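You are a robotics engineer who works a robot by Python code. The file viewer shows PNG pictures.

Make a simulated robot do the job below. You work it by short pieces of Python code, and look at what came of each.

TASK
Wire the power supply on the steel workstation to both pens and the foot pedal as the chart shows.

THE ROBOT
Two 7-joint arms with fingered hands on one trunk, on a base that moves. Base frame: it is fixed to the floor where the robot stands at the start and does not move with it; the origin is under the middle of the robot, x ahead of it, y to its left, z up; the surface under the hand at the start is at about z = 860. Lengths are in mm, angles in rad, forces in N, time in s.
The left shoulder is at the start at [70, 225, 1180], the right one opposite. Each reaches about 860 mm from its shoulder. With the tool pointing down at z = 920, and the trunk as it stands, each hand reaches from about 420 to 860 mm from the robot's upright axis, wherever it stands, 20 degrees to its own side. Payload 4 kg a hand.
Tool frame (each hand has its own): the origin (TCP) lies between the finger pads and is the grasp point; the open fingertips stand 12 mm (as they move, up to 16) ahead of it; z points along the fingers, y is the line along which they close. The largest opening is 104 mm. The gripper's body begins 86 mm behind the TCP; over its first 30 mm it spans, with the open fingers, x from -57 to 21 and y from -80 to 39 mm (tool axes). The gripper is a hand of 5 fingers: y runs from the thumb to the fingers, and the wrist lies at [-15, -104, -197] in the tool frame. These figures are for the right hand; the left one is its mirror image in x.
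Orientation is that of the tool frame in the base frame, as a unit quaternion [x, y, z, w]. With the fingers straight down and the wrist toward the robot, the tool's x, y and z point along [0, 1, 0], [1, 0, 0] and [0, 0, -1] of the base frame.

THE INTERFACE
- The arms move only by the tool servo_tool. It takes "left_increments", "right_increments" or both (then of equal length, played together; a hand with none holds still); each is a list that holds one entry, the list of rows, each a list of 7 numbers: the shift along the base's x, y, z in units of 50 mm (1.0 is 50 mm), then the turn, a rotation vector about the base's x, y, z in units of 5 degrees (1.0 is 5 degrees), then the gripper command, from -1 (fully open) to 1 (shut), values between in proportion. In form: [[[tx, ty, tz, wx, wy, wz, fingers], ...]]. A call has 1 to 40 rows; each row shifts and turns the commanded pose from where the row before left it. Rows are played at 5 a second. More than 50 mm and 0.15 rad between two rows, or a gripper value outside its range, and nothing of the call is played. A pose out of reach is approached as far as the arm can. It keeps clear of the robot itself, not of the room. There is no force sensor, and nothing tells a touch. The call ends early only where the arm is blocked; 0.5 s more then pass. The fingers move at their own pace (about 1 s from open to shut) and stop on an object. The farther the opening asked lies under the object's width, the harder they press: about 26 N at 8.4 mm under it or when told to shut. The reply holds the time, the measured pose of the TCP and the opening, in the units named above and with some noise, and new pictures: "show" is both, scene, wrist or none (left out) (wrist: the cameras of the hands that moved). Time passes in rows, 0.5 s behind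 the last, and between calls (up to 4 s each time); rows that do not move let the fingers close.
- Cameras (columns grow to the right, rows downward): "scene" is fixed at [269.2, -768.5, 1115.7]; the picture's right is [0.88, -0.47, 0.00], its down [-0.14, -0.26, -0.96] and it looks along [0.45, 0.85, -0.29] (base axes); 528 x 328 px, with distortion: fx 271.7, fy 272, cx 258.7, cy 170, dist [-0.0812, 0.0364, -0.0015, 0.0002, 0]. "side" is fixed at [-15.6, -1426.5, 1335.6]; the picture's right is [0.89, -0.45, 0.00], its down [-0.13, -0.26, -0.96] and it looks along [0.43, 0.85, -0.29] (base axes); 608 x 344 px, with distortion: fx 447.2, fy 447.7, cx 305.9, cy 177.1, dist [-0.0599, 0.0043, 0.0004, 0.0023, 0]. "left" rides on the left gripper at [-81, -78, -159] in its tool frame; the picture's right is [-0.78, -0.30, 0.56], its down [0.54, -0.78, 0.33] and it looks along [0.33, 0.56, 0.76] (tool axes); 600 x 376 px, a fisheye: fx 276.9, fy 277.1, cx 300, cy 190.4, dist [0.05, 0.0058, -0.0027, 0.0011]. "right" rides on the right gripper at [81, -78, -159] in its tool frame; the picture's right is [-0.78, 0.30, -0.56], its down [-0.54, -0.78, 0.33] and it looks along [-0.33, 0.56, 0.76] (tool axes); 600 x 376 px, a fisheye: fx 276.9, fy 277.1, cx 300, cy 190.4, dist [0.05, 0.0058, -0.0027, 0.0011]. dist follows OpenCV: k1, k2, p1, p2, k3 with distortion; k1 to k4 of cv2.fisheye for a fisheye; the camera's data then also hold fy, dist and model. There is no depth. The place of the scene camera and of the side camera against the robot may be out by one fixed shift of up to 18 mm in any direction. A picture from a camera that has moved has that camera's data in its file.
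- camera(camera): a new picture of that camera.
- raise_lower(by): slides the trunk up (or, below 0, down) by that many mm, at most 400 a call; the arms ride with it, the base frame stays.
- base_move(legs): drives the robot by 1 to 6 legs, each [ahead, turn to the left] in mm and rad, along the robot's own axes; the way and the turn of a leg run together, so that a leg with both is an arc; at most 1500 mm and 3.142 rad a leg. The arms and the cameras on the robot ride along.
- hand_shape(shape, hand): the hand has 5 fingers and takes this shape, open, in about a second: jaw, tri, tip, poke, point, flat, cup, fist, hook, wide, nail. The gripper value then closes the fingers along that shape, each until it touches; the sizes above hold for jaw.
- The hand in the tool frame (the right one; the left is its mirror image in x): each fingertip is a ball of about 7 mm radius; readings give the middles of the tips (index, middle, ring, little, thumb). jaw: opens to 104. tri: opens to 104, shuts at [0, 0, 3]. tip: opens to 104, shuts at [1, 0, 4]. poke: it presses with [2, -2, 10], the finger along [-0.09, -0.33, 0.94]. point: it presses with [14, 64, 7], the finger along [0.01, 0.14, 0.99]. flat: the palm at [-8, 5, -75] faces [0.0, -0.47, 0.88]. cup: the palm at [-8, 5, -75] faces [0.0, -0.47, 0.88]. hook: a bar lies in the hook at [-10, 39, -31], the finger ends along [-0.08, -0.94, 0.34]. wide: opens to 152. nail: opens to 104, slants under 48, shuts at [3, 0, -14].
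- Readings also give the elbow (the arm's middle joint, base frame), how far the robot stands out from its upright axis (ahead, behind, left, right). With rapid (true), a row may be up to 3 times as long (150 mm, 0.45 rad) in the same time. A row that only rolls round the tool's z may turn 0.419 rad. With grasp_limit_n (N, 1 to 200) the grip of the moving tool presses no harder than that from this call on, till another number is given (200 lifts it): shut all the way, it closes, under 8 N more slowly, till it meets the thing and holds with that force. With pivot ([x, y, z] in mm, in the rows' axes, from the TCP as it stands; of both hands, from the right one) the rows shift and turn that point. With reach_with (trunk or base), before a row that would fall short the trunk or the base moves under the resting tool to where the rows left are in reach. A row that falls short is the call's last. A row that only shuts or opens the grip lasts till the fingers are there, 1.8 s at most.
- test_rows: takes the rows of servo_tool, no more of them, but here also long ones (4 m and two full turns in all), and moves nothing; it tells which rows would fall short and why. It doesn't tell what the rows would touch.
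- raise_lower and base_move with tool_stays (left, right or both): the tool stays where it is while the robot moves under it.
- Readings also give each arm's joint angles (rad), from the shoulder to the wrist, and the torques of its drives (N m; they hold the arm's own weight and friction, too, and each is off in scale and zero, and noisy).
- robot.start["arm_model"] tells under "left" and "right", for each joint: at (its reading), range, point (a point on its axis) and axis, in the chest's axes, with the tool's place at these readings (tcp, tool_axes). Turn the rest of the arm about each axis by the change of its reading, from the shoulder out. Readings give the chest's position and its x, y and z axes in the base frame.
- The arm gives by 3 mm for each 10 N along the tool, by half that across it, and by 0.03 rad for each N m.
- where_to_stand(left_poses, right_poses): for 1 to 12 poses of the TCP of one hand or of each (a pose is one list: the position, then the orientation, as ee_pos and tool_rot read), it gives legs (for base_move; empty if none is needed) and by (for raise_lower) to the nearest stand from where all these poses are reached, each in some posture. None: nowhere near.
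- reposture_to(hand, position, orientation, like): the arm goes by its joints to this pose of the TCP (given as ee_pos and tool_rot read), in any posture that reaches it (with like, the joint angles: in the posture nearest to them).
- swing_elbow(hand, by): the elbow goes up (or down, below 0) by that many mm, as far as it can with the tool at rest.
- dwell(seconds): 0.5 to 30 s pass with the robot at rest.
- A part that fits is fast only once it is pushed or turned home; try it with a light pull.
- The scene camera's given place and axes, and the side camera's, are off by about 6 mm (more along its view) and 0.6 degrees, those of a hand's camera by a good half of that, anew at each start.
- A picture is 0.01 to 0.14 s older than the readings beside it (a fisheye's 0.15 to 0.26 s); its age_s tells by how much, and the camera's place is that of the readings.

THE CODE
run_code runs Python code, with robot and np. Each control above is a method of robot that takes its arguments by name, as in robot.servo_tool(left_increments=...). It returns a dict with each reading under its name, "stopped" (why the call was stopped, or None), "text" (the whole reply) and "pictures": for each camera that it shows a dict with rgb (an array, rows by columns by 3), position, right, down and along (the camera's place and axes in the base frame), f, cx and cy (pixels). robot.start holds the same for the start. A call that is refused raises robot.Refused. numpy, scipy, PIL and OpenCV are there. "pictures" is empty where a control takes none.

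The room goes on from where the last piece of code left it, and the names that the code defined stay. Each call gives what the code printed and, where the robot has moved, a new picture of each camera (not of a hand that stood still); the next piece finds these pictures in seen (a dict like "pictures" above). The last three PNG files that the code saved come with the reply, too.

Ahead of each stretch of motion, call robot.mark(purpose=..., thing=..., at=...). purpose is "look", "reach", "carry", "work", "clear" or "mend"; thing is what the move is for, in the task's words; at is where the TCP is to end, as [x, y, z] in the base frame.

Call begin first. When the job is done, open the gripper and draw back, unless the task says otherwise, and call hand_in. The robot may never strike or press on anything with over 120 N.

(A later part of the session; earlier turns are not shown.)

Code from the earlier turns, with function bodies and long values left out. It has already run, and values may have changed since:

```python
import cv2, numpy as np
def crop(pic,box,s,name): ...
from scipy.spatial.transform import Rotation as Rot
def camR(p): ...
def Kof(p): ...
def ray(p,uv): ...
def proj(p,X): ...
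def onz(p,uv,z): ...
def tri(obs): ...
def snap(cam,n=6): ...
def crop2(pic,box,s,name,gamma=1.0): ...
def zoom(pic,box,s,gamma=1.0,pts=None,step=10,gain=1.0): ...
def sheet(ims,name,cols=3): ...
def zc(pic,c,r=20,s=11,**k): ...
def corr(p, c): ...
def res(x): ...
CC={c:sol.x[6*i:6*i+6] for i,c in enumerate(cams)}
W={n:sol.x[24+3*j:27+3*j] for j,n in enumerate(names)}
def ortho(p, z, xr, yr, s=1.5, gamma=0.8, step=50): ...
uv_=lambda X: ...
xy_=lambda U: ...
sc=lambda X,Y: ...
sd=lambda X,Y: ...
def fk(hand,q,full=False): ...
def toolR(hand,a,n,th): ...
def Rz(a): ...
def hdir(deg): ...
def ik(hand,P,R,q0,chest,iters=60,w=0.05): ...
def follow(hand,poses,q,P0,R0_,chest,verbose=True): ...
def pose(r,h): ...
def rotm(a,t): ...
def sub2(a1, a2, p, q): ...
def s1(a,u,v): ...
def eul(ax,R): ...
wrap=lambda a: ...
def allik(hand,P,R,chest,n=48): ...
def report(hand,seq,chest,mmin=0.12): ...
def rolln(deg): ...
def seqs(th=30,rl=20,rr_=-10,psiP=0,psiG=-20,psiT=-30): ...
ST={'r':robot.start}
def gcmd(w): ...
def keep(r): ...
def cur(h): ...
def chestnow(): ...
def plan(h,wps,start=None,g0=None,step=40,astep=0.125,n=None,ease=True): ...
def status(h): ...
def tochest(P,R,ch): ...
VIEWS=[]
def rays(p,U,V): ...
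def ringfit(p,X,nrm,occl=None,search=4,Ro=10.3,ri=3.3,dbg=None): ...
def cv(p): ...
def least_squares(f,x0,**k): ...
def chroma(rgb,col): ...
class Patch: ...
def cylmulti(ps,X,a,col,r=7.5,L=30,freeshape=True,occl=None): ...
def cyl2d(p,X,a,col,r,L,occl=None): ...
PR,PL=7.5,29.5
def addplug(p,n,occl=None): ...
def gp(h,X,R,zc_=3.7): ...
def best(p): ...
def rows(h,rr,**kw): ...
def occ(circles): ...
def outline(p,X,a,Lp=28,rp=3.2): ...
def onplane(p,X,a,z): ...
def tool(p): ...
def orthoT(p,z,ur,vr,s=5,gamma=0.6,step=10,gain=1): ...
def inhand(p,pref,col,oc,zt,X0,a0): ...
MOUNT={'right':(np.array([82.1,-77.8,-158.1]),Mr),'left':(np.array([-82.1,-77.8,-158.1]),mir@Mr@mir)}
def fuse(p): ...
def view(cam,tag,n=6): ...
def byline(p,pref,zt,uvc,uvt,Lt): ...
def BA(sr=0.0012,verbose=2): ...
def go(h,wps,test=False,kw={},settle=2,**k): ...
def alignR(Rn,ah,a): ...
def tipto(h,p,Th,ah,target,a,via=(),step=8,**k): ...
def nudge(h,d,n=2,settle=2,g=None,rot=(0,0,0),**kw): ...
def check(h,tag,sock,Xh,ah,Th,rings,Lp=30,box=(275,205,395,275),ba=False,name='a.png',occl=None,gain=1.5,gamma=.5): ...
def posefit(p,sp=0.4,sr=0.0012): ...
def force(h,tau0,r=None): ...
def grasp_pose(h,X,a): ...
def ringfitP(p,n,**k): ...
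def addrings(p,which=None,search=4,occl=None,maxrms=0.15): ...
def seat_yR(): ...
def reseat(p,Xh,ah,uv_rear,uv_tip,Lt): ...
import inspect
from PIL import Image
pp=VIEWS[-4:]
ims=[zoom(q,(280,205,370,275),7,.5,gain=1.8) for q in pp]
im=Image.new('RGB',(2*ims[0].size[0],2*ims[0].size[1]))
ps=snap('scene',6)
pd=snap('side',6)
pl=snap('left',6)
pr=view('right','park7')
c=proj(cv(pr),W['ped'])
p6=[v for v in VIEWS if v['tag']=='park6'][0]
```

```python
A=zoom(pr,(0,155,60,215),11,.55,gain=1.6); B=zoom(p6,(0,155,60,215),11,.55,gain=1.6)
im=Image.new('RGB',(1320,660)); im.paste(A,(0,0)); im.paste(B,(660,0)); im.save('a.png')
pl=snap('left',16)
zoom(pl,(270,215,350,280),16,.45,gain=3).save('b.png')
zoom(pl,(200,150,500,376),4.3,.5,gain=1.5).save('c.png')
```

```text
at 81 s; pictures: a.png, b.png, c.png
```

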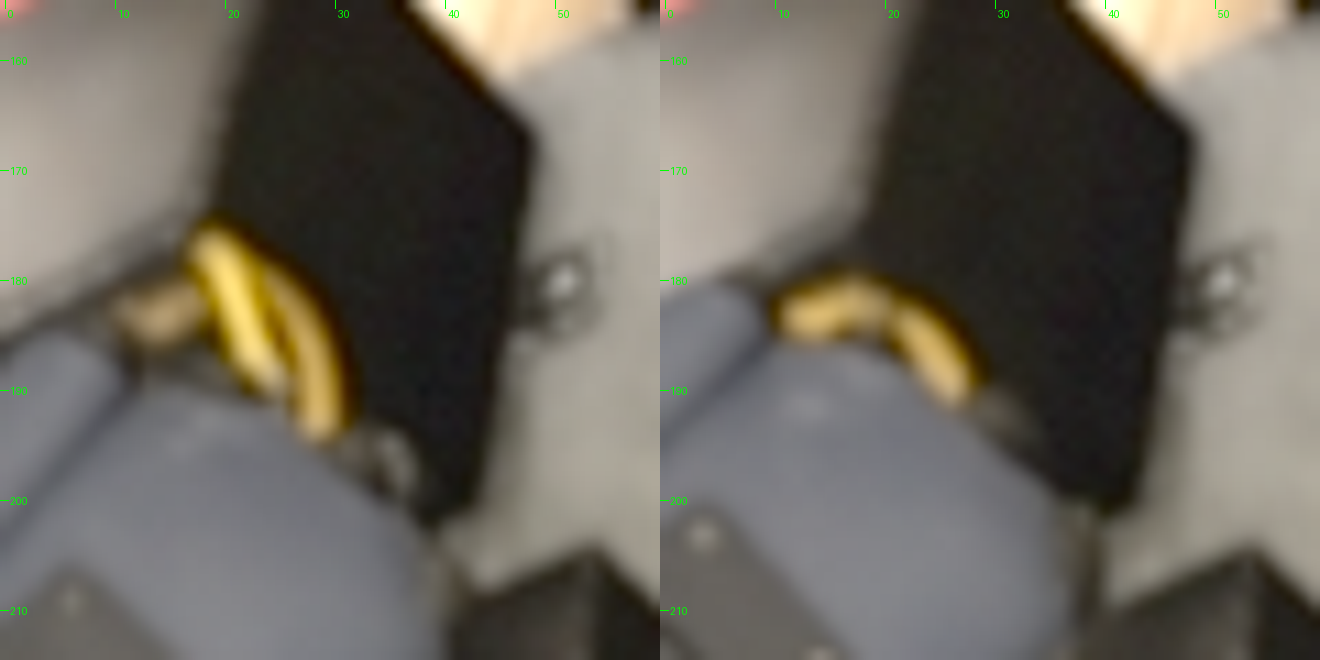

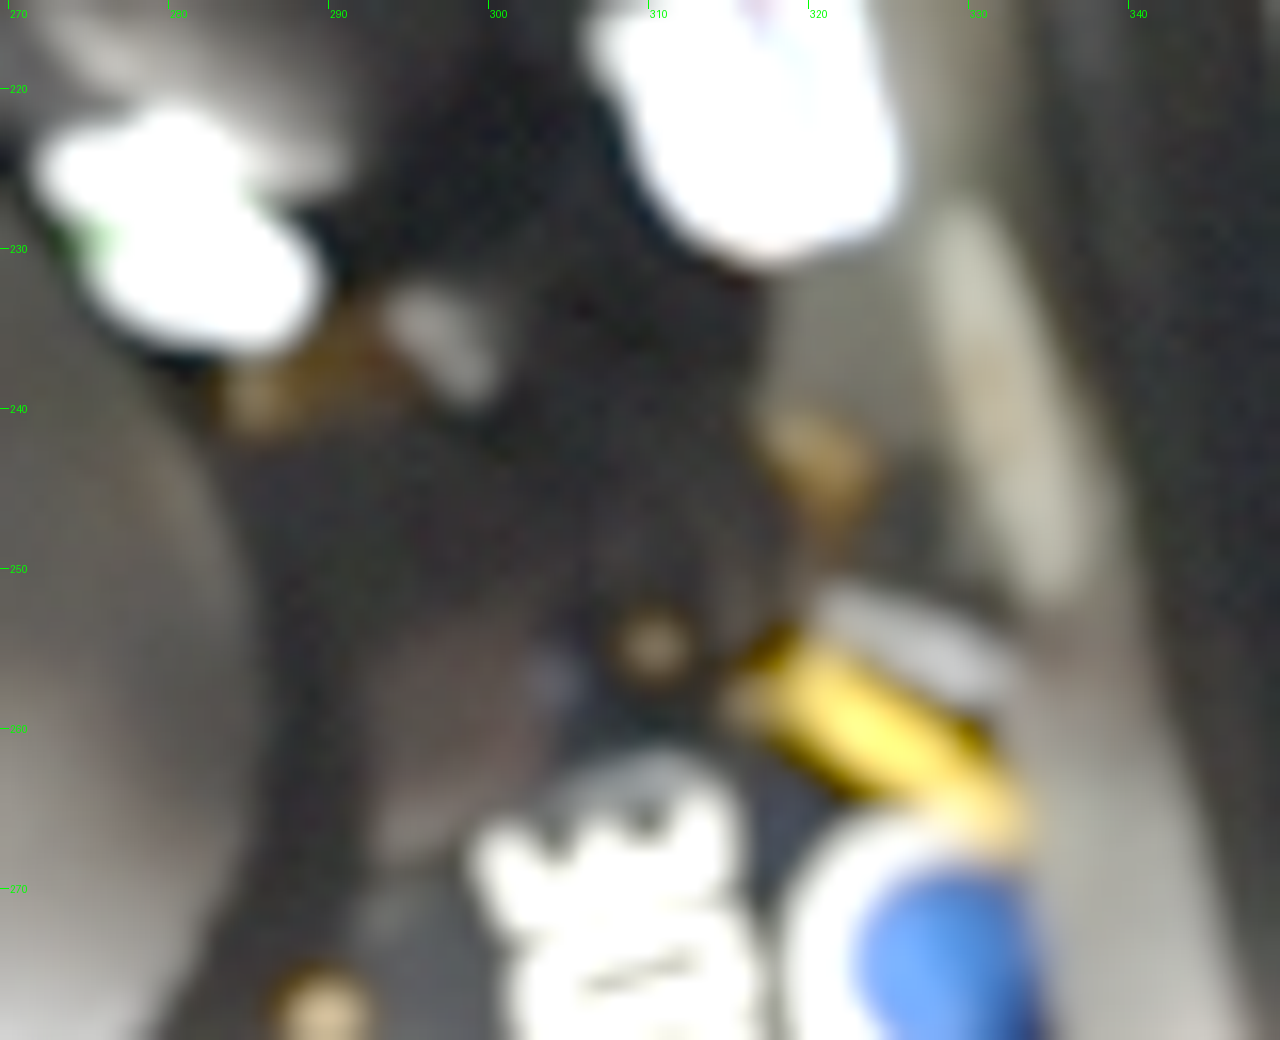

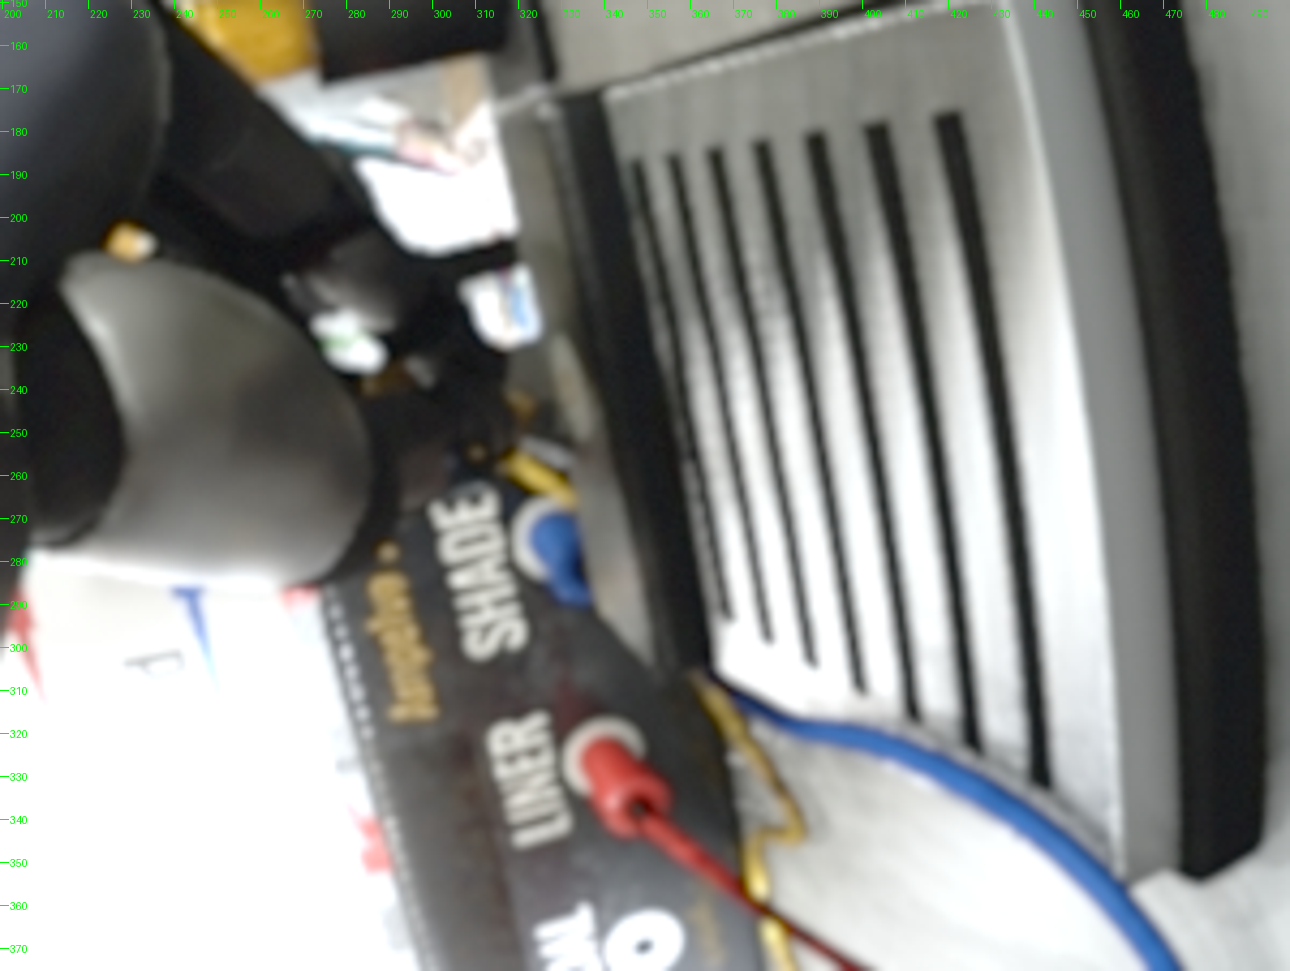

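```python
for v in VIEWS:
    if v['cam']=='left' and 'tips' in v:
        t=v['tips']; print(v['tag'].ljust(12),'idx',t[0],'th',t[4],'gap',np.linalg.norm(t[0]-t[4]).round(1),'uv',uv_(v['tcp']).round(0))
pL=VIEWS[-2]; print(pL['tag'])
print(robot.start['text'][:3000])
```

```text
hover0       idx [-1.1 58.2  1.6] th [  0.6 -60.2   1.5] gap 118.4 uv [ 499. -175. 1009.]
hover1       idx [-1.1 58.2  1.6] th [  0.6 -60.2   1.5] gap 118.4 uv [ 582. -401. 1010.]
pre_bJ       idx [ 1.  20.7  3.2] th [ -0.5 -23.8   2.9] gap 44.5 uv [ 587. -421.  900.]
at_bJ        idx [-0.1 23.8  4.4] th [ -0.2 -24.3   3.6] gap 48.1 uv [ 584. -422.  873.]
hold_bJ      idx [-0.6  8.6  2.9] th [  0.3 -13.1   1.3] gap 21.8 uv [ 586. -422.  873.]
lift_bJ      idx [-0.6  8.6  2.9] th [  0.3 -13.1   1.3] gap 21.8 uv [ 591. -406.  938.]
pre_S1       idx [-1.8  9.1  4. ] th [ -1.3 -12.2   1.8] gap 21.4 uv [ 732. -210.  923.]
pre_S2       idx [-2.2 10.1  4.7] th [ -1.3 -12.2   1.8] gap 22.5 uv [ 740. -208.  903.]
pre_S3       idx [-1.6 10.1  3.7] th [ -2.5 -12.1   2.6] gap 22.2 uv [ 746. -211.  902.]
in_S1        idx [-1.9  4.3  2.1] th [-2.9 -6.6  0.5] gap 11.1 uv [ 758. -208.  904.]
in_S2        idx [-1.7  4.3  3.2] th [-1.  -5.7  1.5] gap 10.2 uv [ 780. -209.  903.]
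regrip       idx [-0.6 21.6  3.9] th [ -0.4 -23.3   2.8] gap 44.9 uv [ 759. -210.  897.]
regrip2      idx [-1.   9.4  3.6] th [  1.1 -14.3   1.5] gap 23.9 uv [ 759. -210.  897.]
in_S3        idx [-1.   9.4  3.6] th [  1.1 -14.3   1.5] gap 23.9 uv [ 766. -209.  896.]
in_S4        idx [-1.   9.4  3.6] th [  1.1 -14.3   1.5] gap 23.9 uv [ 778. -209.  897.]
in_S5        idx [-1.   9.4  3.6] th [  1.  -13.3   1.4] gap 22.9 uv [ 780. -210.  896.]
in_S6        idx [-1.1  9.9  3.7] th [  1.6 -12.5   2.4] gap 22.6 uv [ 781. -210.  896.]
pull_S       idx [-1.3  9.6  4.6] th [ -0.6 -14.1   1.9] gap 23.9 uv [ 777. -211.  897.]
pre_rJ       idx [ 1.2 24.7  4.7] th [  0.  -23.5   2.5] gap 48.3 uv [ 529. -416.  896.]
at_rJ        idx [-0.2 23.6  4.5] th [ -0.5 -23.6   2.7] gap 47.2 uv [ 528. -414.  872.]
hold_rJ      idx [-4.2  9.4  1.6] th [  1.5 -11.1   0.3] gap 21.3 uv [ 528. -414.  872.]
hold_rJ2     idx [-1.1  9.6  2.9] th [ -1.2 -12.1   2.3] gap 21.7 uv [ 528. -414.  874.]
hold_rJ3     idx [-1.4 10.9  4.5] th [  0.2 -12.6   3.4] gap 23.6 uv [ 527. -414.  873.]
lift_rJ      idx [-1.4 10.9  4.5] th [  0.4 -11.9   3.6] gap 22.9 uv [ 532. -398.  937.]
pre_L        idx [-1.1  9.8  4.3] th [ -0.7 -10.9   2.3] gap 20.8 uv [ 741. -151.  902.]
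in_L1        idx [-1.1  9.8  4.3] th [ -0.7 -10.9   2.3] gap 20.8 uv [ 757. -149.  903.]
in_L2        idx [-1.2 11.1  3.9] th [  0.3 -11.5   3.2] gap 22.7 uv [ 769. -149.  902.]
in_L3        idx [-1.2 11.1  3.9] th [  0.3 -11.5   3.2] gap 22.7 uv [ 780. -148.  903.]
pull_L       idx [-1.5 10.3  4.5] th [ -2.3 -11.8   2.7] gap 22.2 uv [ 777. -148.  901.]
pre_yR       idx [-0.6 23.2  4.2] th [ -0.4 -23.2   3.5] gap 46.4 uv [ 764. -417.  900.]
at_yR        idx [ 0.3 20.6  4.1] th [ -1.2 -21.1   2.8] gap 41.7 uv [ 765. -419.  872.]
hold_yR      idx [-1.1  9.8  5.2] th [ -1.4 -12.5   4.3] gap 22.3 uv [ 764. -419.  874.]
lift_yR      idx [-3.6  8.7  3.8] th [ -1.1 -11.7   2.6] gap 20.6 uv [ 748. -402.  939.]
pre_ped      idx [-1.3 10.7  4.2] th [ -3.3 -10.8   2.5] gap 21.7 uv [ 709. -269.  944.]
pre_ped2     idx [-1.1  9.1  3.6] th [ -1.8 -11.7   3. ] gap 20.8 uv [ 707. -268.  932.]
pre_ped3     idx [-1.1  9.1  3.6] th [ -1.8 -11.7   3. ] gap 20.8 uv [ 709. -270.  928.]
vL37         idx [-2.1  3.8  4.6] th [ 1.2 -5.3  1.4] gap 10.2 uv [ 708. -270.  922.]
vL37
clock: 0.0
left_ee_pos: [468.0, 390.8, 1135.9]
left_tool_rot: [0.707, 0.708, 0.0, 0.0]
left_grip_width: 103.6
left_shape: jaw
left_fingertips: [[-5.7, 58.0, 3.1], [10.8, 58.5, 3.7], [27.8, 60.3, 0.1], [42.9, 56.0, -19.1], [-0.6, -58.9, 1.9]]
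left_joint angles: [0.881, 1.171, -0.161, 2.007, 1.25, -1.812, 0.478]
left_joint torques: [9.37, 7.45, 4.68, 0.27, -0.37, 0.67, -0.05]
left_elbow: [182.3, 528.0, 1110.8]
right_ee_pos: [497.5, -109.6, 1125.7]
right_tool_rot: [0.707, 0.707, 0.0, 0.001]
right_grip_width: 103.5
right_shape: jaw
right_fingertips: [[6.1, 58.1, 3.3], [-10.7, 59.3, 3.2], [-28.7, 58.5, -0.9], [-42.6, 56.5, -19.3], [-0.2, -58.8, 1.8]]
right_joint angles: [1.581, 0.62, -1.094, 2.049, -2.0, 1.854, -1.899]
right_joint torques: [15.45, -0.88, 6.59, -1.27, -0.84, -0.38, 0.19]
right_elbow: [349.1, -399.6, 1192.7]
trunk travel left (down, up): [-675.0, 265.0]
robot x, y, heading: [-0.1, -2.9, -0.003]
stands out: [573.0, 270.0, 605.0, 477.0]
chest position: [-0.3, -1.3, 1179.5]
chest axes: [[1.0, 0.0, -0.0002], [0.0, 1.0, -0.0001], [0.0002, 0.0001, 1.0]]
at 81 s; pictures: none, as the robot has not moved
```

```python
pLc=cv(pL); pRc=cv(pr)
pd=snap('side',16); ps=snap('scene',16)
print('side ped',proj(pd,W['ped']))
X,e=tri([(pLc,np.array([326.5,254.5])),(pd,np.array([328.1,162.3]))]); print(uv_(X),e)
for z in (902,906,910): print(z,uv_(onz(pLc,(331.5,256.7),z)))
# rays of the yellow things in right camera, projected in left
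for uv in [(18.5,176),(24,189),(28,194),(12.5,183.5)]:
    o,d=ray(pRc,uv); print(uv,[ (uv_(o+d*s).round(0).tolist(),proj(pLc,o+d*s).round(0).tolist()) for s in np.linalg.norm(W['ped']-o)+np.array([-30,-10,10,30])])
c=proj(pd,W['ped']); A=zoom(pd,(305,145,345,175),16,.6,gain=1.5,pts=[c]); c=proj(ps,W['ped']); B=zoom(ps,(270,135,310,165),16,.5,gain=1.8,pts=[c])
im=Image.new('RGB',(1280,480)); im.paste(A,(0,0)); im.paste(B,(640,0)); im.save('a.png')
```

```text
side ped [323.34 164.92]
[ 761.1  -242.23  898.82] [array([ 0.3, -0.2]), array([-0. , -0.1])]
902 [ 727.24 -248.35  902.  ]
906 [ 707.61 -253.83  906.  ]
910 [ 687.97 -259.3   910.  ]
(18.5, 176) [([746.0, -287.0, 980.0], [223.0, 229.0]), ([759.0, -276.0, 971.0], [238.0, 238.0]), ([773.0, -264.0, 963.0], [252.0, 246.0]), ([787.0, -253.0, 954.0], [264.0, 253.0])]
(24, 189) [([731.0, -287.0, 960.0], [246.0, 226.0]), ([744.0, -275.0, 950.0], [262.0, 235.0]), ([758.0, -264.0, 941.0], [276.0, 244.0]), ([771.0, -252.0, 931.0], [288.0, 251.0])]
(28, 194) [([726.0, -289.0, 950.0], [258.0, 220.0]), ([739.0, -278.0, 940.0], [274.0, 230.0]), ([752.0, -266.0, 930.0], [288.0, 239.0]), ([765.0, -255.0, 920.0], [300.0, 246.0])]
(12.5, 183.5) [([734.0, -275.0, 980.0], [226.0, 246.0]), ([747.0, -263.0, 971.0], [242.0, 255.0]), ([761.0, -251.0, 962.0], [256.0, 263.0]), ([774.0, -239.0, 953.0], [269.0, 269.0])]
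at 81 s; pictures: a.png
```

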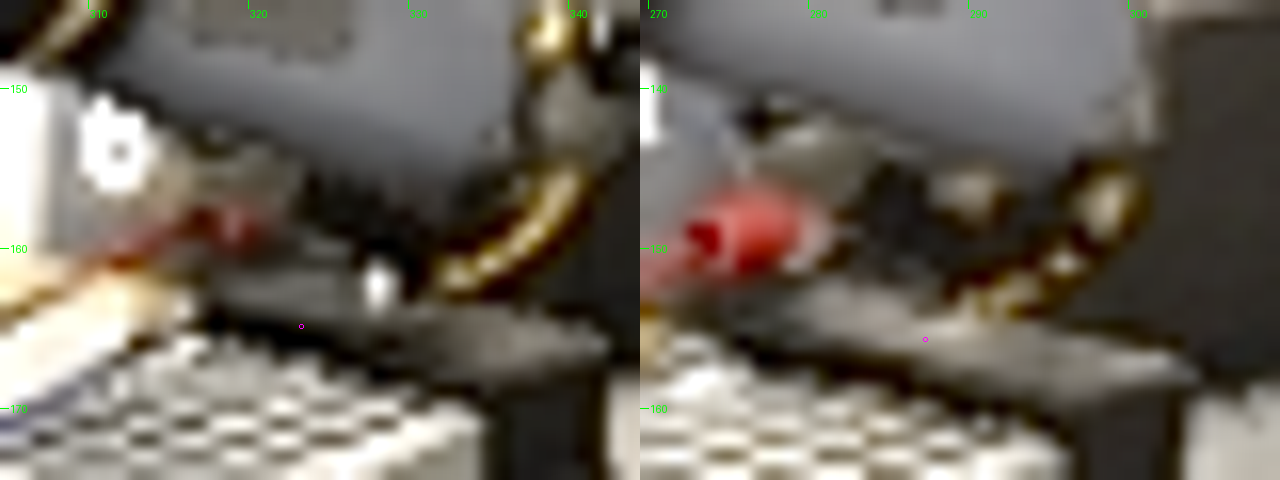

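```python
P,R=cur('left')
robot.mark(purpose='mend',thing='yellow cord plug that slipped out of the fingers',at=[float(x) for x in P])
g=gcmd(10)
rows('left',[[0]*6+[g]]*4)
pl=view('left','slip1',12); pr=view('right','park8',8); print(pl['tips'])
zoom(pl,(260,205,360,285),13,.45,gain=2.2).save('a.png')
zoom(pr,(0,155,60,235),11,.55,gain=1.6).save('b.png')
```

```text
left uv [ 708.15 -269.81  920.9 ] w 8.3 q [ 1.82  0.23 -2.31  1.93 -2.47  1.6  -1.86] elb [ 648.  -70. 1248.] chest z 1182.6 t 82.3
[[ -0.9  12.1   3.7]
 [  8.7  -4.2 -46.6]
 [ 24.7  -7.5 -55.6]
 [ 37.3  -8.1 -62.1]
 [ -0.6 -12.9   2.8]]
at 82 s; pictures: scene, left, side, a.png, b.png
```

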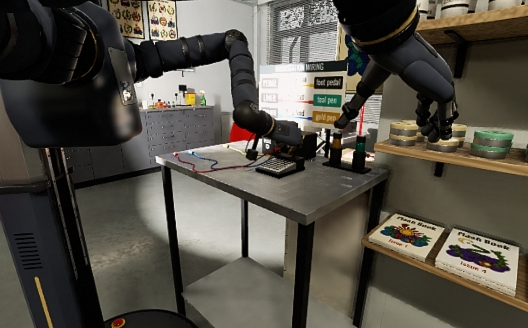

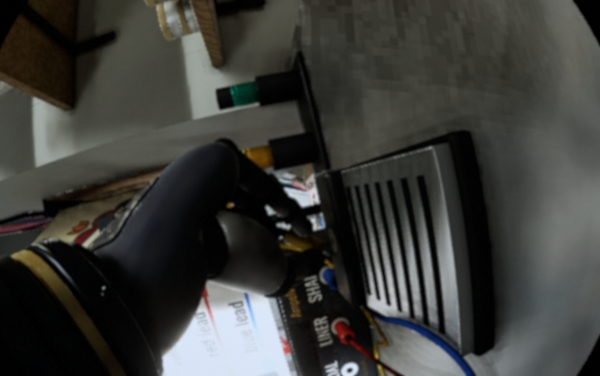

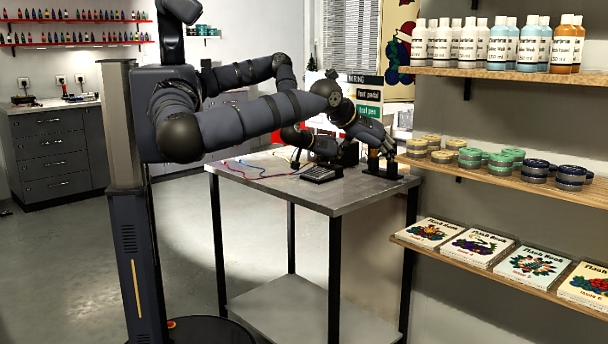

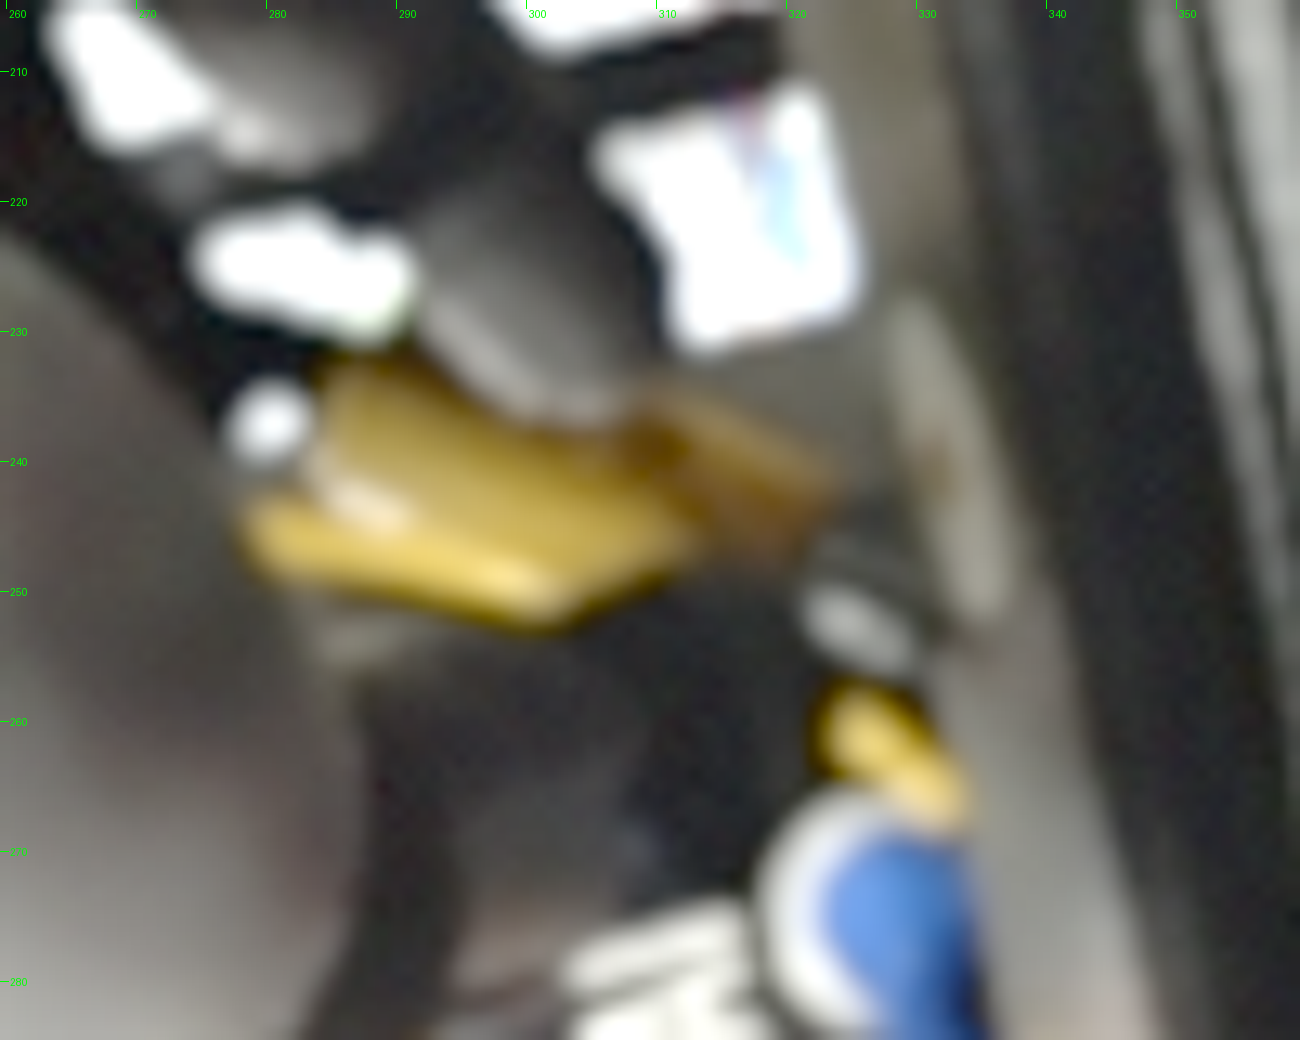

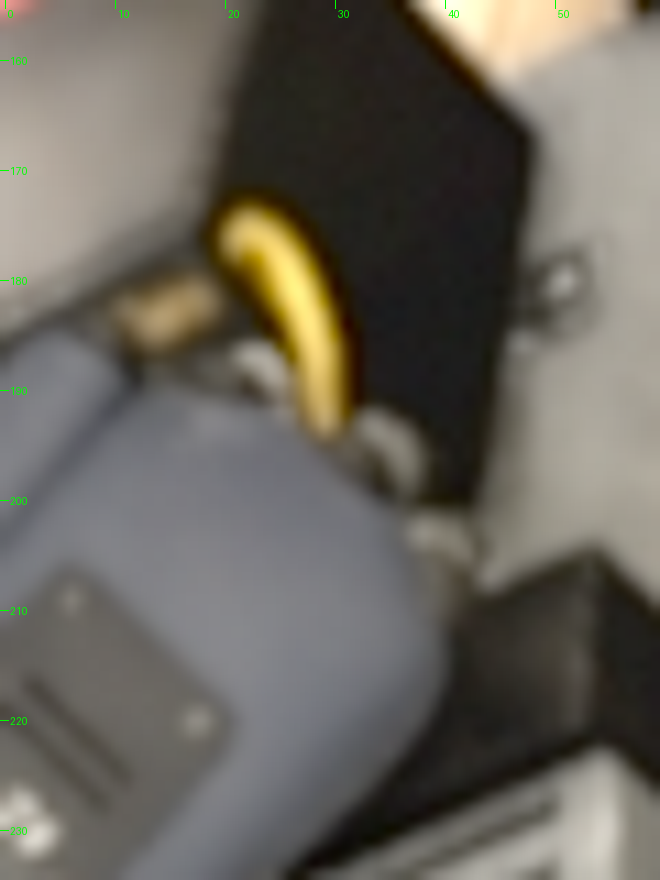

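```python
addrings(pl,['ped'],maxrms=0.2); posefit(pl)
pc=cv(pl); Pt,Rt=tool(pl)
print('tips',[uv_(Pt+Rt@t) for t in pl['tips'][[0,4]]],[proj(pc,Pt+Rt@t) for t in pl['tips'][[0,4]]])
for uv in [(330,251),(331,253),(331.5,255)]:
  T=onz(pc,uv,903); o,d=ray(pc,(284.5,239.5))
  b=d@(o-T); c=(o-T)@(o-T)-38**2; D=b*b-c
  print('T',uv_(T),'D',D)
  if D>0:
    for s in (-b-np.sqrt(D),-b+np.sqrt(D)):
        Q=o+d*s; a=(T-Q)/38
        print('  rear',uv_(Q),'a',uv_(a),'tip dists',[np.linalg.norm(np.cross(Pt+Rt@t-T,a)).round(1) for t in pl['tips'][[0,4]]])
```

```text
left slip1 ped [332.58 240.76] [0.79 1.42] rms 0.130 
dv [ 0.28 -1.01  0.26] [-0.01 -0.01 -0.  ] cost 3.9
tips [array([ 717.54, -279.41,  919.57]), array([ 702.79, -259.21,  919.5 ])] [array([303.31, 226.42]), array([313.33, 257.47])]
T [ 724.26 -255.07  903.  ] D 169.58146932534146
  rear [ 715.74 -273.77  934.96] a [ 0.22  0.49 -0.84] tip dists [np.float64(12.7), np.float64(17.9)]
  rear [ 741.39 -269.39  933.75] a [-0.45  0.38 -0.81] tip dists [np.float64(23.0), np.float64(26.9)]
T [ 722.18 -253.88  903.  ] D 110.34164765175956
  rear [ 716.39 -273.66  934.93] a [ 0.15  0.52 -0.84] tip dists [np.float64(13.0), np.float64(17.1)]
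  rear [ 737.08 -270.13  933.95] a [-0.39  0.43 -0.81] tip dists [np.float64(20.9), np.float64(24.7)]
T [ 721.94 -252.33  903.  ] D 49.82425437859638
  rear [ 719.82 -273.07  934.77] a [ 0.06  0.55 -0.84] tip dists [np.float64(13.9), np.float64(18.4)]
  rear [ 733.72 -270.7   934.11] a [-0.31  0.48 -0.82] tip dists [np.float64(19.7), np.float64(23.8)]
at 82 s; pictures: none, as the robot has not moved
```

```python
pr=view('right','park9',16); Pt2,Rt2=tool(pr); pc2=cv(pr); print(pr['tips'])
t=Pt2+Rt2@pr['tips'][4]; c=proj(pc2,t); d=t-pc2['position']; d/=np.linalg.norm(d); e1=np.cross(d,[0,0,1]); e1/=np.linalg.norm(e1); e2=np.cross(d,e1)
circ=lambda t:[proj(pc2,t+7*(np.cos(a)*e1+np.sin(a)*e2)) for a in np.linspace(0,6.28,24)]
A=zc(pr,c,30,11,gamma=.45,gain=2,pts=circ(t)+[c]+[proj(pc2,t+Rt2@np.array([0,0,k])) for k in (5,10,15)])
t=Pt2+Rt2@pr['tips'][0]; c=proj(pc2,t)
B=zc(pr,c,30,11,gamma=.45,gain=2,pts=circ(t)+[c]+[proj(pc2,t+Rt2@np.array([0,0,k])) for k in (5,10,15)])
im=Image.new('RGB',(1320,660)); im.paste(A,(0,0)); im.paste(B,(660,0)); im.save('a.png')
v=[v for v in VIEWS if v['tag'] in('at_yR','hold_yR','lift_yR','pre_ped')]
ims=[zoom(q,(270,200,360,280),7,.5,gain=1.5) for q in v]
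im=Image.new('RGB',(2*ims[0].size[0],2*ims[0].size[1]))
for k,i in enumerate(ims): im.paste(i,((k%2)*i.size[0],(k//2)*i.size[1]))
im.save('b.png'); print(PL,PR)
```

```text
[[  6.1  58.1   3.3]
 [-10.7  59.3   3.2]
 [-28.7  58.5  -0.9]
 [-42.6  56.5 -19.3]
 [ -0.2 -58.8   1.8]]
29.5 7.5
at 82 s; pictures: a.png, b.png
```

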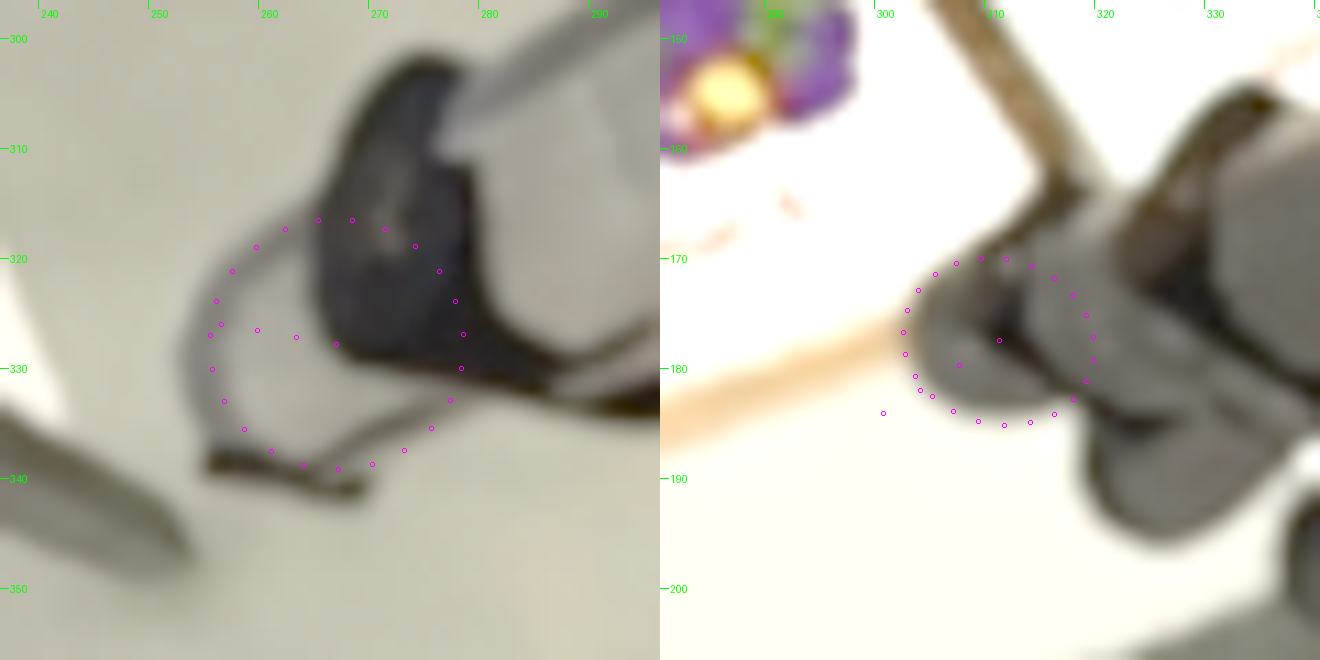

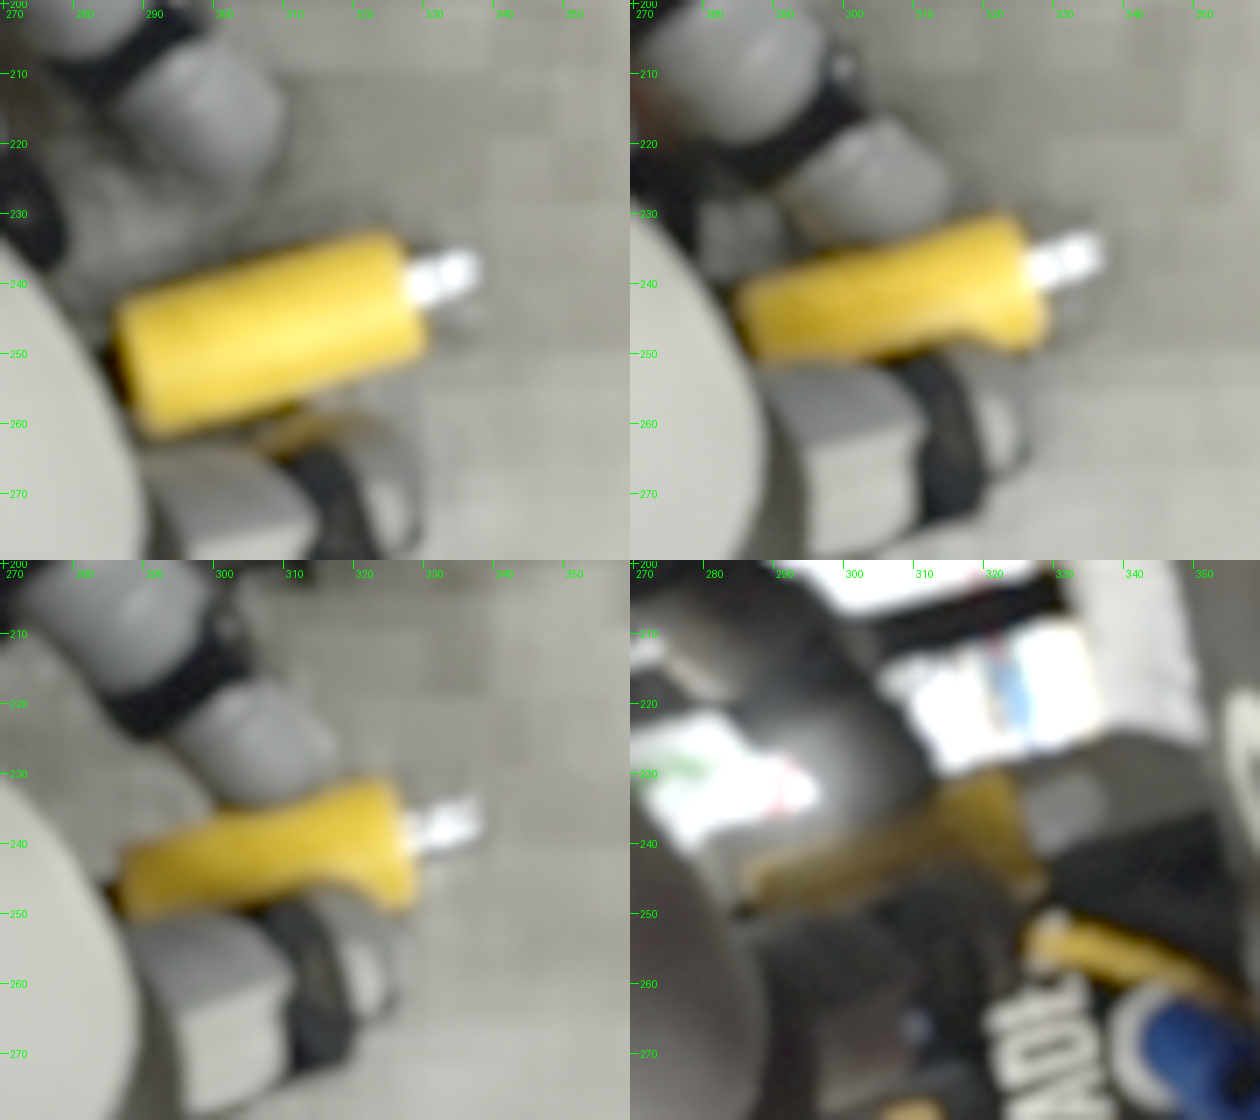

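```python
print(MOUNT); print(CC)
print('right cam',uv_(pc2['position']),'left cam',uv_(pc['position']), uv_(W['ped']-pc['position']))
status('right'); print(np.round(uv_(Rt2[:,0]),2),np.round(uv_(Rt2[:,1]),2),np.round(uv_(Rt2[:,2]),2))
```

```text
{'right': (array([  82.1,  -77.8, -158.1]), array([[-0.78, -0.53, -0.33],
       [ 0.3 , -0.78,  0.56],
       [-0.56,  0.33,  0.76]])), 'left': (array([ -82.1,  -77.8, -158.1]), array([[-0.78,  0.53,  0.33],
       [-0.3 , -0.78,  0.56],
       [ 0.56,  0.33,  0.76]]))}
{'right': array([ 0.51, -0.12,  4.15,  0.  ,  0.  ,  0.  ]), 'left': array([-1.24,  0.57,  2.42, -0.  , -0.  , -0.  ]), 'scene': array([-5.07,  1.9 ,  3.67,  0.  ,  0.  , -0.  ]), 'side': array([-13.08,   1.91,   3.84,  -0.  ,  -0.01,   0.  ])}
right cam [ 340.64 -630.66 1243.18] left cam [ 521.33 -306.95  944.16] [190.14  41.78 -41.97]
right uv [ 411.77 -665.34 1070.9 ] w 103.5 q [ 1.11  1.43 -0.93  1.86 -1.48  0.91 -2.41] elb [ -46. -604. 1164.] chest z 1182.6 t 82.3
[0.56 0.6  0.57] [ 0.73 -0.68  0.  ] [ 0.39  0.42 -0.82]
at 82 s; pictures: none, as the robot has not moved
```

```python
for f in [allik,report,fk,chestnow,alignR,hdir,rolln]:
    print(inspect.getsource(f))
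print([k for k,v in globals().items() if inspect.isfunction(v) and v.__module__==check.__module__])
print(chestnow()); print(robot.start['arm_model']['right'])
```

```text
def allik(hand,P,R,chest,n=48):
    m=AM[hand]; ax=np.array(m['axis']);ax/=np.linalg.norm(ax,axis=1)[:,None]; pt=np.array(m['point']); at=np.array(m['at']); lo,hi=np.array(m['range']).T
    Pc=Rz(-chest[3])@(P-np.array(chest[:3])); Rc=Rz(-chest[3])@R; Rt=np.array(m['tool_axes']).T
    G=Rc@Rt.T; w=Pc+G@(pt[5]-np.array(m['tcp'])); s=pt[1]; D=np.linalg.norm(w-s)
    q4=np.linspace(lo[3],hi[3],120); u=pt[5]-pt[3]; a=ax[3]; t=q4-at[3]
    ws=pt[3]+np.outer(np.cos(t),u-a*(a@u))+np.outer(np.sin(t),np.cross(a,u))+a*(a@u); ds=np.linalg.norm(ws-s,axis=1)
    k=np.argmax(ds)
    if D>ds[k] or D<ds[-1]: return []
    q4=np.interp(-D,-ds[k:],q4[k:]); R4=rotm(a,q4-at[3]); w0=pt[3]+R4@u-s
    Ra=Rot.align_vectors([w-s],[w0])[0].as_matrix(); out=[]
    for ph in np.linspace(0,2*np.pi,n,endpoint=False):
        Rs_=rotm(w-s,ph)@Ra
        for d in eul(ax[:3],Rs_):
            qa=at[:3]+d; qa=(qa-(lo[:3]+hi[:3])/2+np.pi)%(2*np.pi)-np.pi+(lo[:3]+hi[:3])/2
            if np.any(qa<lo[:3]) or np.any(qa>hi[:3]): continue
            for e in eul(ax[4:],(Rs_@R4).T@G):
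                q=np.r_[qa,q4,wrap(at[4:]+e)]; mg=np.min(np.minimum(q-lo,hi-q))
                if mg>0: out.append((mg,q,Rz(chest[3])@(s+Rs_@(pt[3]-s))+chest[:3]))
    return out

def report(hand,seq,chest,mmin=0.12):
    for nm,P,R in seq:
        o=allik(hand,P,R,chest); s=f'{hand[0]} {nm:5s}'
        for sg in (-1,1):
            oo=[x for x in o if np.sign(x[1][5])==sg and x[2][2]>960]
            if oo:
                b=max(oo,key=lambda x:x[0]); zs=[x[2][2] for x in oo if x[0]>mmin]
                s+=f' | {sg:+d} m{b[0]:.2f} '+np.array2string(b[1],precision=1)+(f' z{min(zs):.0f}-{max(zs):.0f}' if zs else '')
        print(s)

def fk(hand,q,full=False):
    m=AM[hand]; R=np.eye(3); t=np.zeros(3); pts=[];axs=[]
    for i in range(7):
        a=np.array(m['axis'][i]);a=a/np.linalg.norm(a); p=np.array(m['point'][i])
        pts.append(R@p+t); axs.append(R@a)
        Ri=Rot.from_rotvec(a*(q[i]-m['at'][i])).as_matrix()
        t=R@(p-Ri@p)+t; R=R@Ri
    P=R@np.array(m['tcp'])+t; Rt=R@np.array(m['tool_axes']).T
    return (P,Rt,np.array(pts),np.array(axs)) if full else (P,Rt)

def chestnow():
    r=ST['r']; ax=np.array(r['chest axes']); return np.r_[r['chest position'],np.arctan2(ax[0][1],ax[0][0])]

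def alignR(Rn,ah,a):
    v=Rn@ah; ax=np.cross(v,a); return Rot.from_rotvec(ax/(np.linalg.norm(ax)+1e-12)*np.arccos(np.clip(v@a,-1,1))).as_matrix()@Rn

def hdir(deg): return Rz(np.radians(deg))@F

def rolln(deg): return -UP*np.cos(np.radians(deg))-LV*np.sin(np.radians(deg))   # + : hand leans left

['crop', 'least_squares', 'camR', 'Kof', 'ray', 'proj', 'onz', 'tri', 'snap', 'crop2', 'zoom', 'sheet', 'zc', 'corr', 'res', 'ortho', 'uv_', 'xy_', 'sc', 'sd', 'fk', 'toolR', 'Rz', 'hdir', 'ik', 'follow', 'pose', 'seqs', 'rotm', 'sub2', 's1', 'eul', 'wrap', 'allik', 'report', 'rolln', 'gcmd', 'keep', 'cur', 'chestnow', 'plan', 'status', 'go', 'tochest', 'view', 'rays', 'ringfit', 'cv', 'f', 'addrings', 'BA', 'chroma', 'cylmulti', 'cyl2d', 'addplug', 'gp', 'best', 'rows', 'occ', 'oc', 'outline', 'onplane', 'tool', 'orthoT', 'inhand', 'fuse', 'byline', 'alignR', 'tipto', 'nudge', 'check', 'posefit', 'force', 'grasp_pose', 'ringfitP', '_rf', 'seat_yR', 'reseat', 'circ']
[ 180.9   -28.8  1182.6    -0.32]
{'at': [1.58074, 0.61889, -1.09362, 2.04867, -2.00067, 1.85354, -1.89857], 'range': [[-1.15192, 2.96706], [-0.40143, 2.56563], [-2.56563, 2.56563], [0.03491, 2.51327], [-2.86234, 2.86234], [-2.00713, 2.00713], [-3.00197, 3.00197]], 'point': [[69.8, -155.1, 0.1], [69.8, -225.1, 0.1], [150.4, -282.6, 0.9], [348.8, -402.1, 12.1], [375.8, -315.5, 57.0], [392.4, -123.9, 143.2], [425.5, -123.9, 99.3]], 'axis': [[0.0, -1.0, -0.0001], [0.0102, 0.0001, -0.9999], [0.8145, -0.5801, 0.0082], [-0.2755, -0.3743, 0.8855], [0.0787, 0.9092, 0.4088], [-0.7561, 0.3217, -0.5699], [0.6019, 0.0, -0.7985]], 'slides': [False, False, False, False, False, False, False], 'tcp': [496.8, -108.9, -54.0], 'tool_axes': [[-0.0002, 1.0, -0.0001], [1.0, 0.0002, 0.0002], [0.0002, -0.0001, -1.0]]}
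at 82 s; pictures: none, as the robot has not moved
```

```python
BOX={'table':((465,935),(-517,207),(820,860)),'pedal':((607,726),(-312,-219),(860,903)),'psu':((794,895),(-240,-60),(860,953)),
 'pens':((838,872),(-452,-336),(860,975)),'holder':((822,888),(-480,-310),(860,875)),'chart':((915,935),(-335,92),(860,1210)),'shelf':((705,940),(-1200,-530),(950,1050)),'shelf2':((705,940),(-1200,-530),(1225,1420)),'wall':((925,1100),(-1500,-440),(0,2500))}
def seg(a,b,r,n=6): return [(np.array(a)+(np.array(b)-np.array(a))*t,r) for t in np.linspace(0,1,n)]
def handsph(h,P,R,w=25):
    s=1 if h=='right' else -1; m=np.array([s,1,1.])
    L=seg([-15,-104,-197],[-15,-55,-140],42,3)+seg([-2,-45,-125],[-2,5,-85],26,3)+seg([-34,-45,-125],[-34,5,-85],25,3)+seg([5,28,-68],[-45,28,-70],13,4)+seg([5,30,-60],[2,w/2+8,3],9,6)+seg([2,-42,-75],[0,-w/2-8,2],10,6)+[(np.array([81,-78,-165.]),24)]+seg([-10,-4,-48],[-38,-8,-62],10,3)
    return [(P+R@(np.array(p)*m),r) for p,r in L]
def armsph(h,q,chest,w=25):
    P,R,pts,axs=fk(h,q,True); T=lambda x:Rz(chest[3])@x+chest[:3]
    return seg(T(pts[1]),T(pts[3]),58,6)+seg(T(pts[3]),T(pts[5]),50,7)+handsph(h,T(P),Rz(chest[3])@R,w)
def clear(S,other=None,skip=()):
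    C=np.array([uv_(p) for p,r in S]); r=np.array([r for p,r in S]); out={}
    for k,b in BOX.items():
        if k in skip: continue
        b=np.array(b,float); d=np.linalg.norm(np.maximum(0,np.maximum(b[:,0]-C,C-b[:,1])),axis=1)-r; out[k]=d.min()
    if other is not None:
        C2=np.array([uv_(p) for p,r in other]); r2=np.array([r for p,r in other]); out['arm']=(np.linalg.norm(C[:,None]-C2[None],axis=2)-r[:,None]-r2[None]).min()
    k=min(out,key=out.get); return out[k],k
def campose(h,P,R):
    t,M=MOUNT[h]; q=dict(pr if h=='right' else pl); q['position']=P+R@t; q['right'],q['down'],q['along']=(R@M).T; return q
def hidden(o,X,S,skip=12):
    d=X-o; L=np.linalg.norm(d); d=d/L; m=1e9
    for p,r in S:
        t=(p-o)@d
        if 30<t<L-skip: m=min(m,np.linalg.norm(p-o-d*t)-r)
    return m
ch=chestnow(); qL=np.array(ST['r']['left_joint angles']); qR=np.array(ST['r']['right_joint angles'])
SL=armsph('left',qL,ch,12); print(clear(SL[:-20]))
def findview(h,X,other,ch,q0,az=(-125,-60),el=(8,26),dist=(200,330),N=40000,seed=0,cl=30,R0=None,maxrot=2.0):
    rng=np.random.default_rng(seed); t,M=MOUNT[h]; out=[]; Rs=Rot.random(N,random_state=seed).as_matrix()
    for R in Rs:
        if R0 is not None and Rot.from_matrix(R@R0.T).magnitude()>maxrot: continue
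        a=np.radians(rng.uniform(*az)); e=np.radians(rng.uniform(*el)); D=rng.uniform(*dist)
        o=X+D*xy_(np.array([np.cos(a)*np.cos(e),np.sin(a)*np.cos(e),np.sin(e)])); P=o-R@t
        c=(X-o)@(R@M)/D
        if c[2]<0.55: continue
        uv=proj(campose(h,P,R),X)
        if not(30<uv[0]<570 and 30<uv[1]<346): continue
        H=handsph(h,P,R,30)
        if hidden(o,X,H)<12 or hidden(o,X,other)<2: continue
        if clear(H,other)[0]<cl: continue
        for mg,q,el_ in allik(h,P,R,ch,24):
            if mg>0.15 and np.sign(q[5])==np.sign(q0[5]):
                c_=clear(armsph(h,q,ch,30),other)
                if c_[0]>cl: out.append((np.linalg.norm(q-q0),D,np.degrees(a),np.degrees(e),P,R,q,uv,c_,mg))
    return out
o=findview('right',W['ped']+[0,0,4],SL,ch,qR,R0=Rt2,N=30000)
print(len(o))
for x in sorted(o,key=lambda x:x[0]+x[1]/150)[:14]: print(round(x[0],2),'D%.0f az%.0f el%.0f'%x[1:4],uv_(x[4]).round(),'z',uv_(x[5][:,2]).round(2),'y',uv_(x[5][:,1]).round(2),x[6].round(1),x[7].round(),x[8],round(x[9],2))
```

```text
(np.float64(44.364683099210495), 'pedal')
13
1.59 D326 az-107 el20 [ 558. -376.  987.] z [-0.12  0.89  0.43] y [ 0.41  0.44 -0.8 ] [ 1.   0.5 -1.1  1.1 -0.7  1.5 -2.1] [257.  68.] (np.float64(42.11297756573698), 'arm') 0.54
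1.62 D326 az-107 el20 [ 558. -376.  987.] z [-0.12  0.89  0.43] y [ 0.41  0.44 -0.8 ] [ 0.8  0.4 -0.8  1.1 -0.9  1.6 -2. ] [257.  68.] (np.float64(42.10543149367119), 'arm') 0.43
1.82 D304 az-113 el12 [ 477. -383.  965.] z [-0.11  0.94  0.33] y [-0.27  0.29 -0.92] [ 1.1  0.6 -1.4  1.2 -0.7  1.7 -1.6] [38. 76.] (np.float64(43.25626072285354), 'table') 0.28
1.83 D304 az-113 el12 [ 477. -383.  965.] z [-0.11  0.94  0.33] y [-0.27  0.29 -0.92] [ 1.   0.5 -1.1  1.2 -0.8  1.8 -1.5] [38. 76.] (np.float64(43.28396852383332), 'table') 0.17
1.7 D326 az-107 el20 [ 558. -376.  987.] z [-0.12  0.89  0.43] y [ 0.41  0.44 -0.8 ] [ 1.1  0.5 -1.4  1.1 -0.4  1.4 -2.2] [257.  68.] (np.float64(42.12878873920123), 'arm') 0.61
1.76 D326 az-107 el20 [ 558. -376.  987.] z [-0.12  0.89  0.43] y [ 0.41  0.44 -0.8 ] [ 0.7  0.3 -0.6  1.1 -1.1  1.7 -1.9] [257.  68.] (np.float64(42.10596400250236), 'arm') 0.31
1.94 D304 az-113 el12 [ 477. -383.  965.] z [-0.11  0.94  0.33] y [-0.27  0.29 -0.92] [ 1.3  0.6 -1.7  1.2 -0.5  1.6 -1.7] [38. 76.] (np.float64(43.22973036838334), 'table') 0.36
1.94 D326 az-107 el20 [ 558. -376.  987.] z [-0.12  0.89  0.43] y [ 0.41  0.44 -0.8 ] [ 1.3  0.5 -1.7  1.1 -0.2  1.3 -2.3] [257.  68.] (np.float64(42.15191195341211), 'arm') 0.65
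1.96 D326 az-107 el20 [ 558. -376.  987.] z [-0.12  0.89  0.43] y [ 0.41  0.44 -0.8 ] [ 0.7  0.2 -0.3  1.1 -1.3  1.8 -1.9] [257.  68.] (np.float64(42.113723496045836), 'arm') 0.17
2.17 D304 az-113 el12 [ 477. -383.  965.] z [-0.11  0.94  0.33] y [-0.27  0.29 -0.92] [ 1.5  0.6 -2.   1.2 -0.3  1.6 -1.9] [38. 76.] (np.float64(43.208742702955874), 'table') 0.41
2.27 D326 az-107 el20 [ 558. -376.  987.] z [-0.12  0.89  0.43] y [ 0.41  0.44 -0.8 ] [ 1.4  0.5 -2.   1.1  0.1  1.3 -2.5] [257.  68.] (np.float64(42.18006783919785), 'arm') 0.51
2.46 D304 az-113 el12 [ 477. -383.  965.] z [-0.11  0.94  0.33] y [-0.27  0.29 -0.92] [ 1.6  0.5 -2.3  1.2 -0.1  1.6 -2. ] [38. 76.] (np.float64(43.19700552952429), 'table') 0.26
2.64 D326 az-107 el20 [ 558. -376.  987.] z [-0.12  0.89  0.43] y [ 0.41  0.44 -0.8 ] [ 1.5  0.4 -2.3  1.1  0.3  1.4 -2.6] [257.  68.] (np.float64(42.21013959459415), 'arm') 0.3
at 82 s; pictures: none, as the robot has not moved
```

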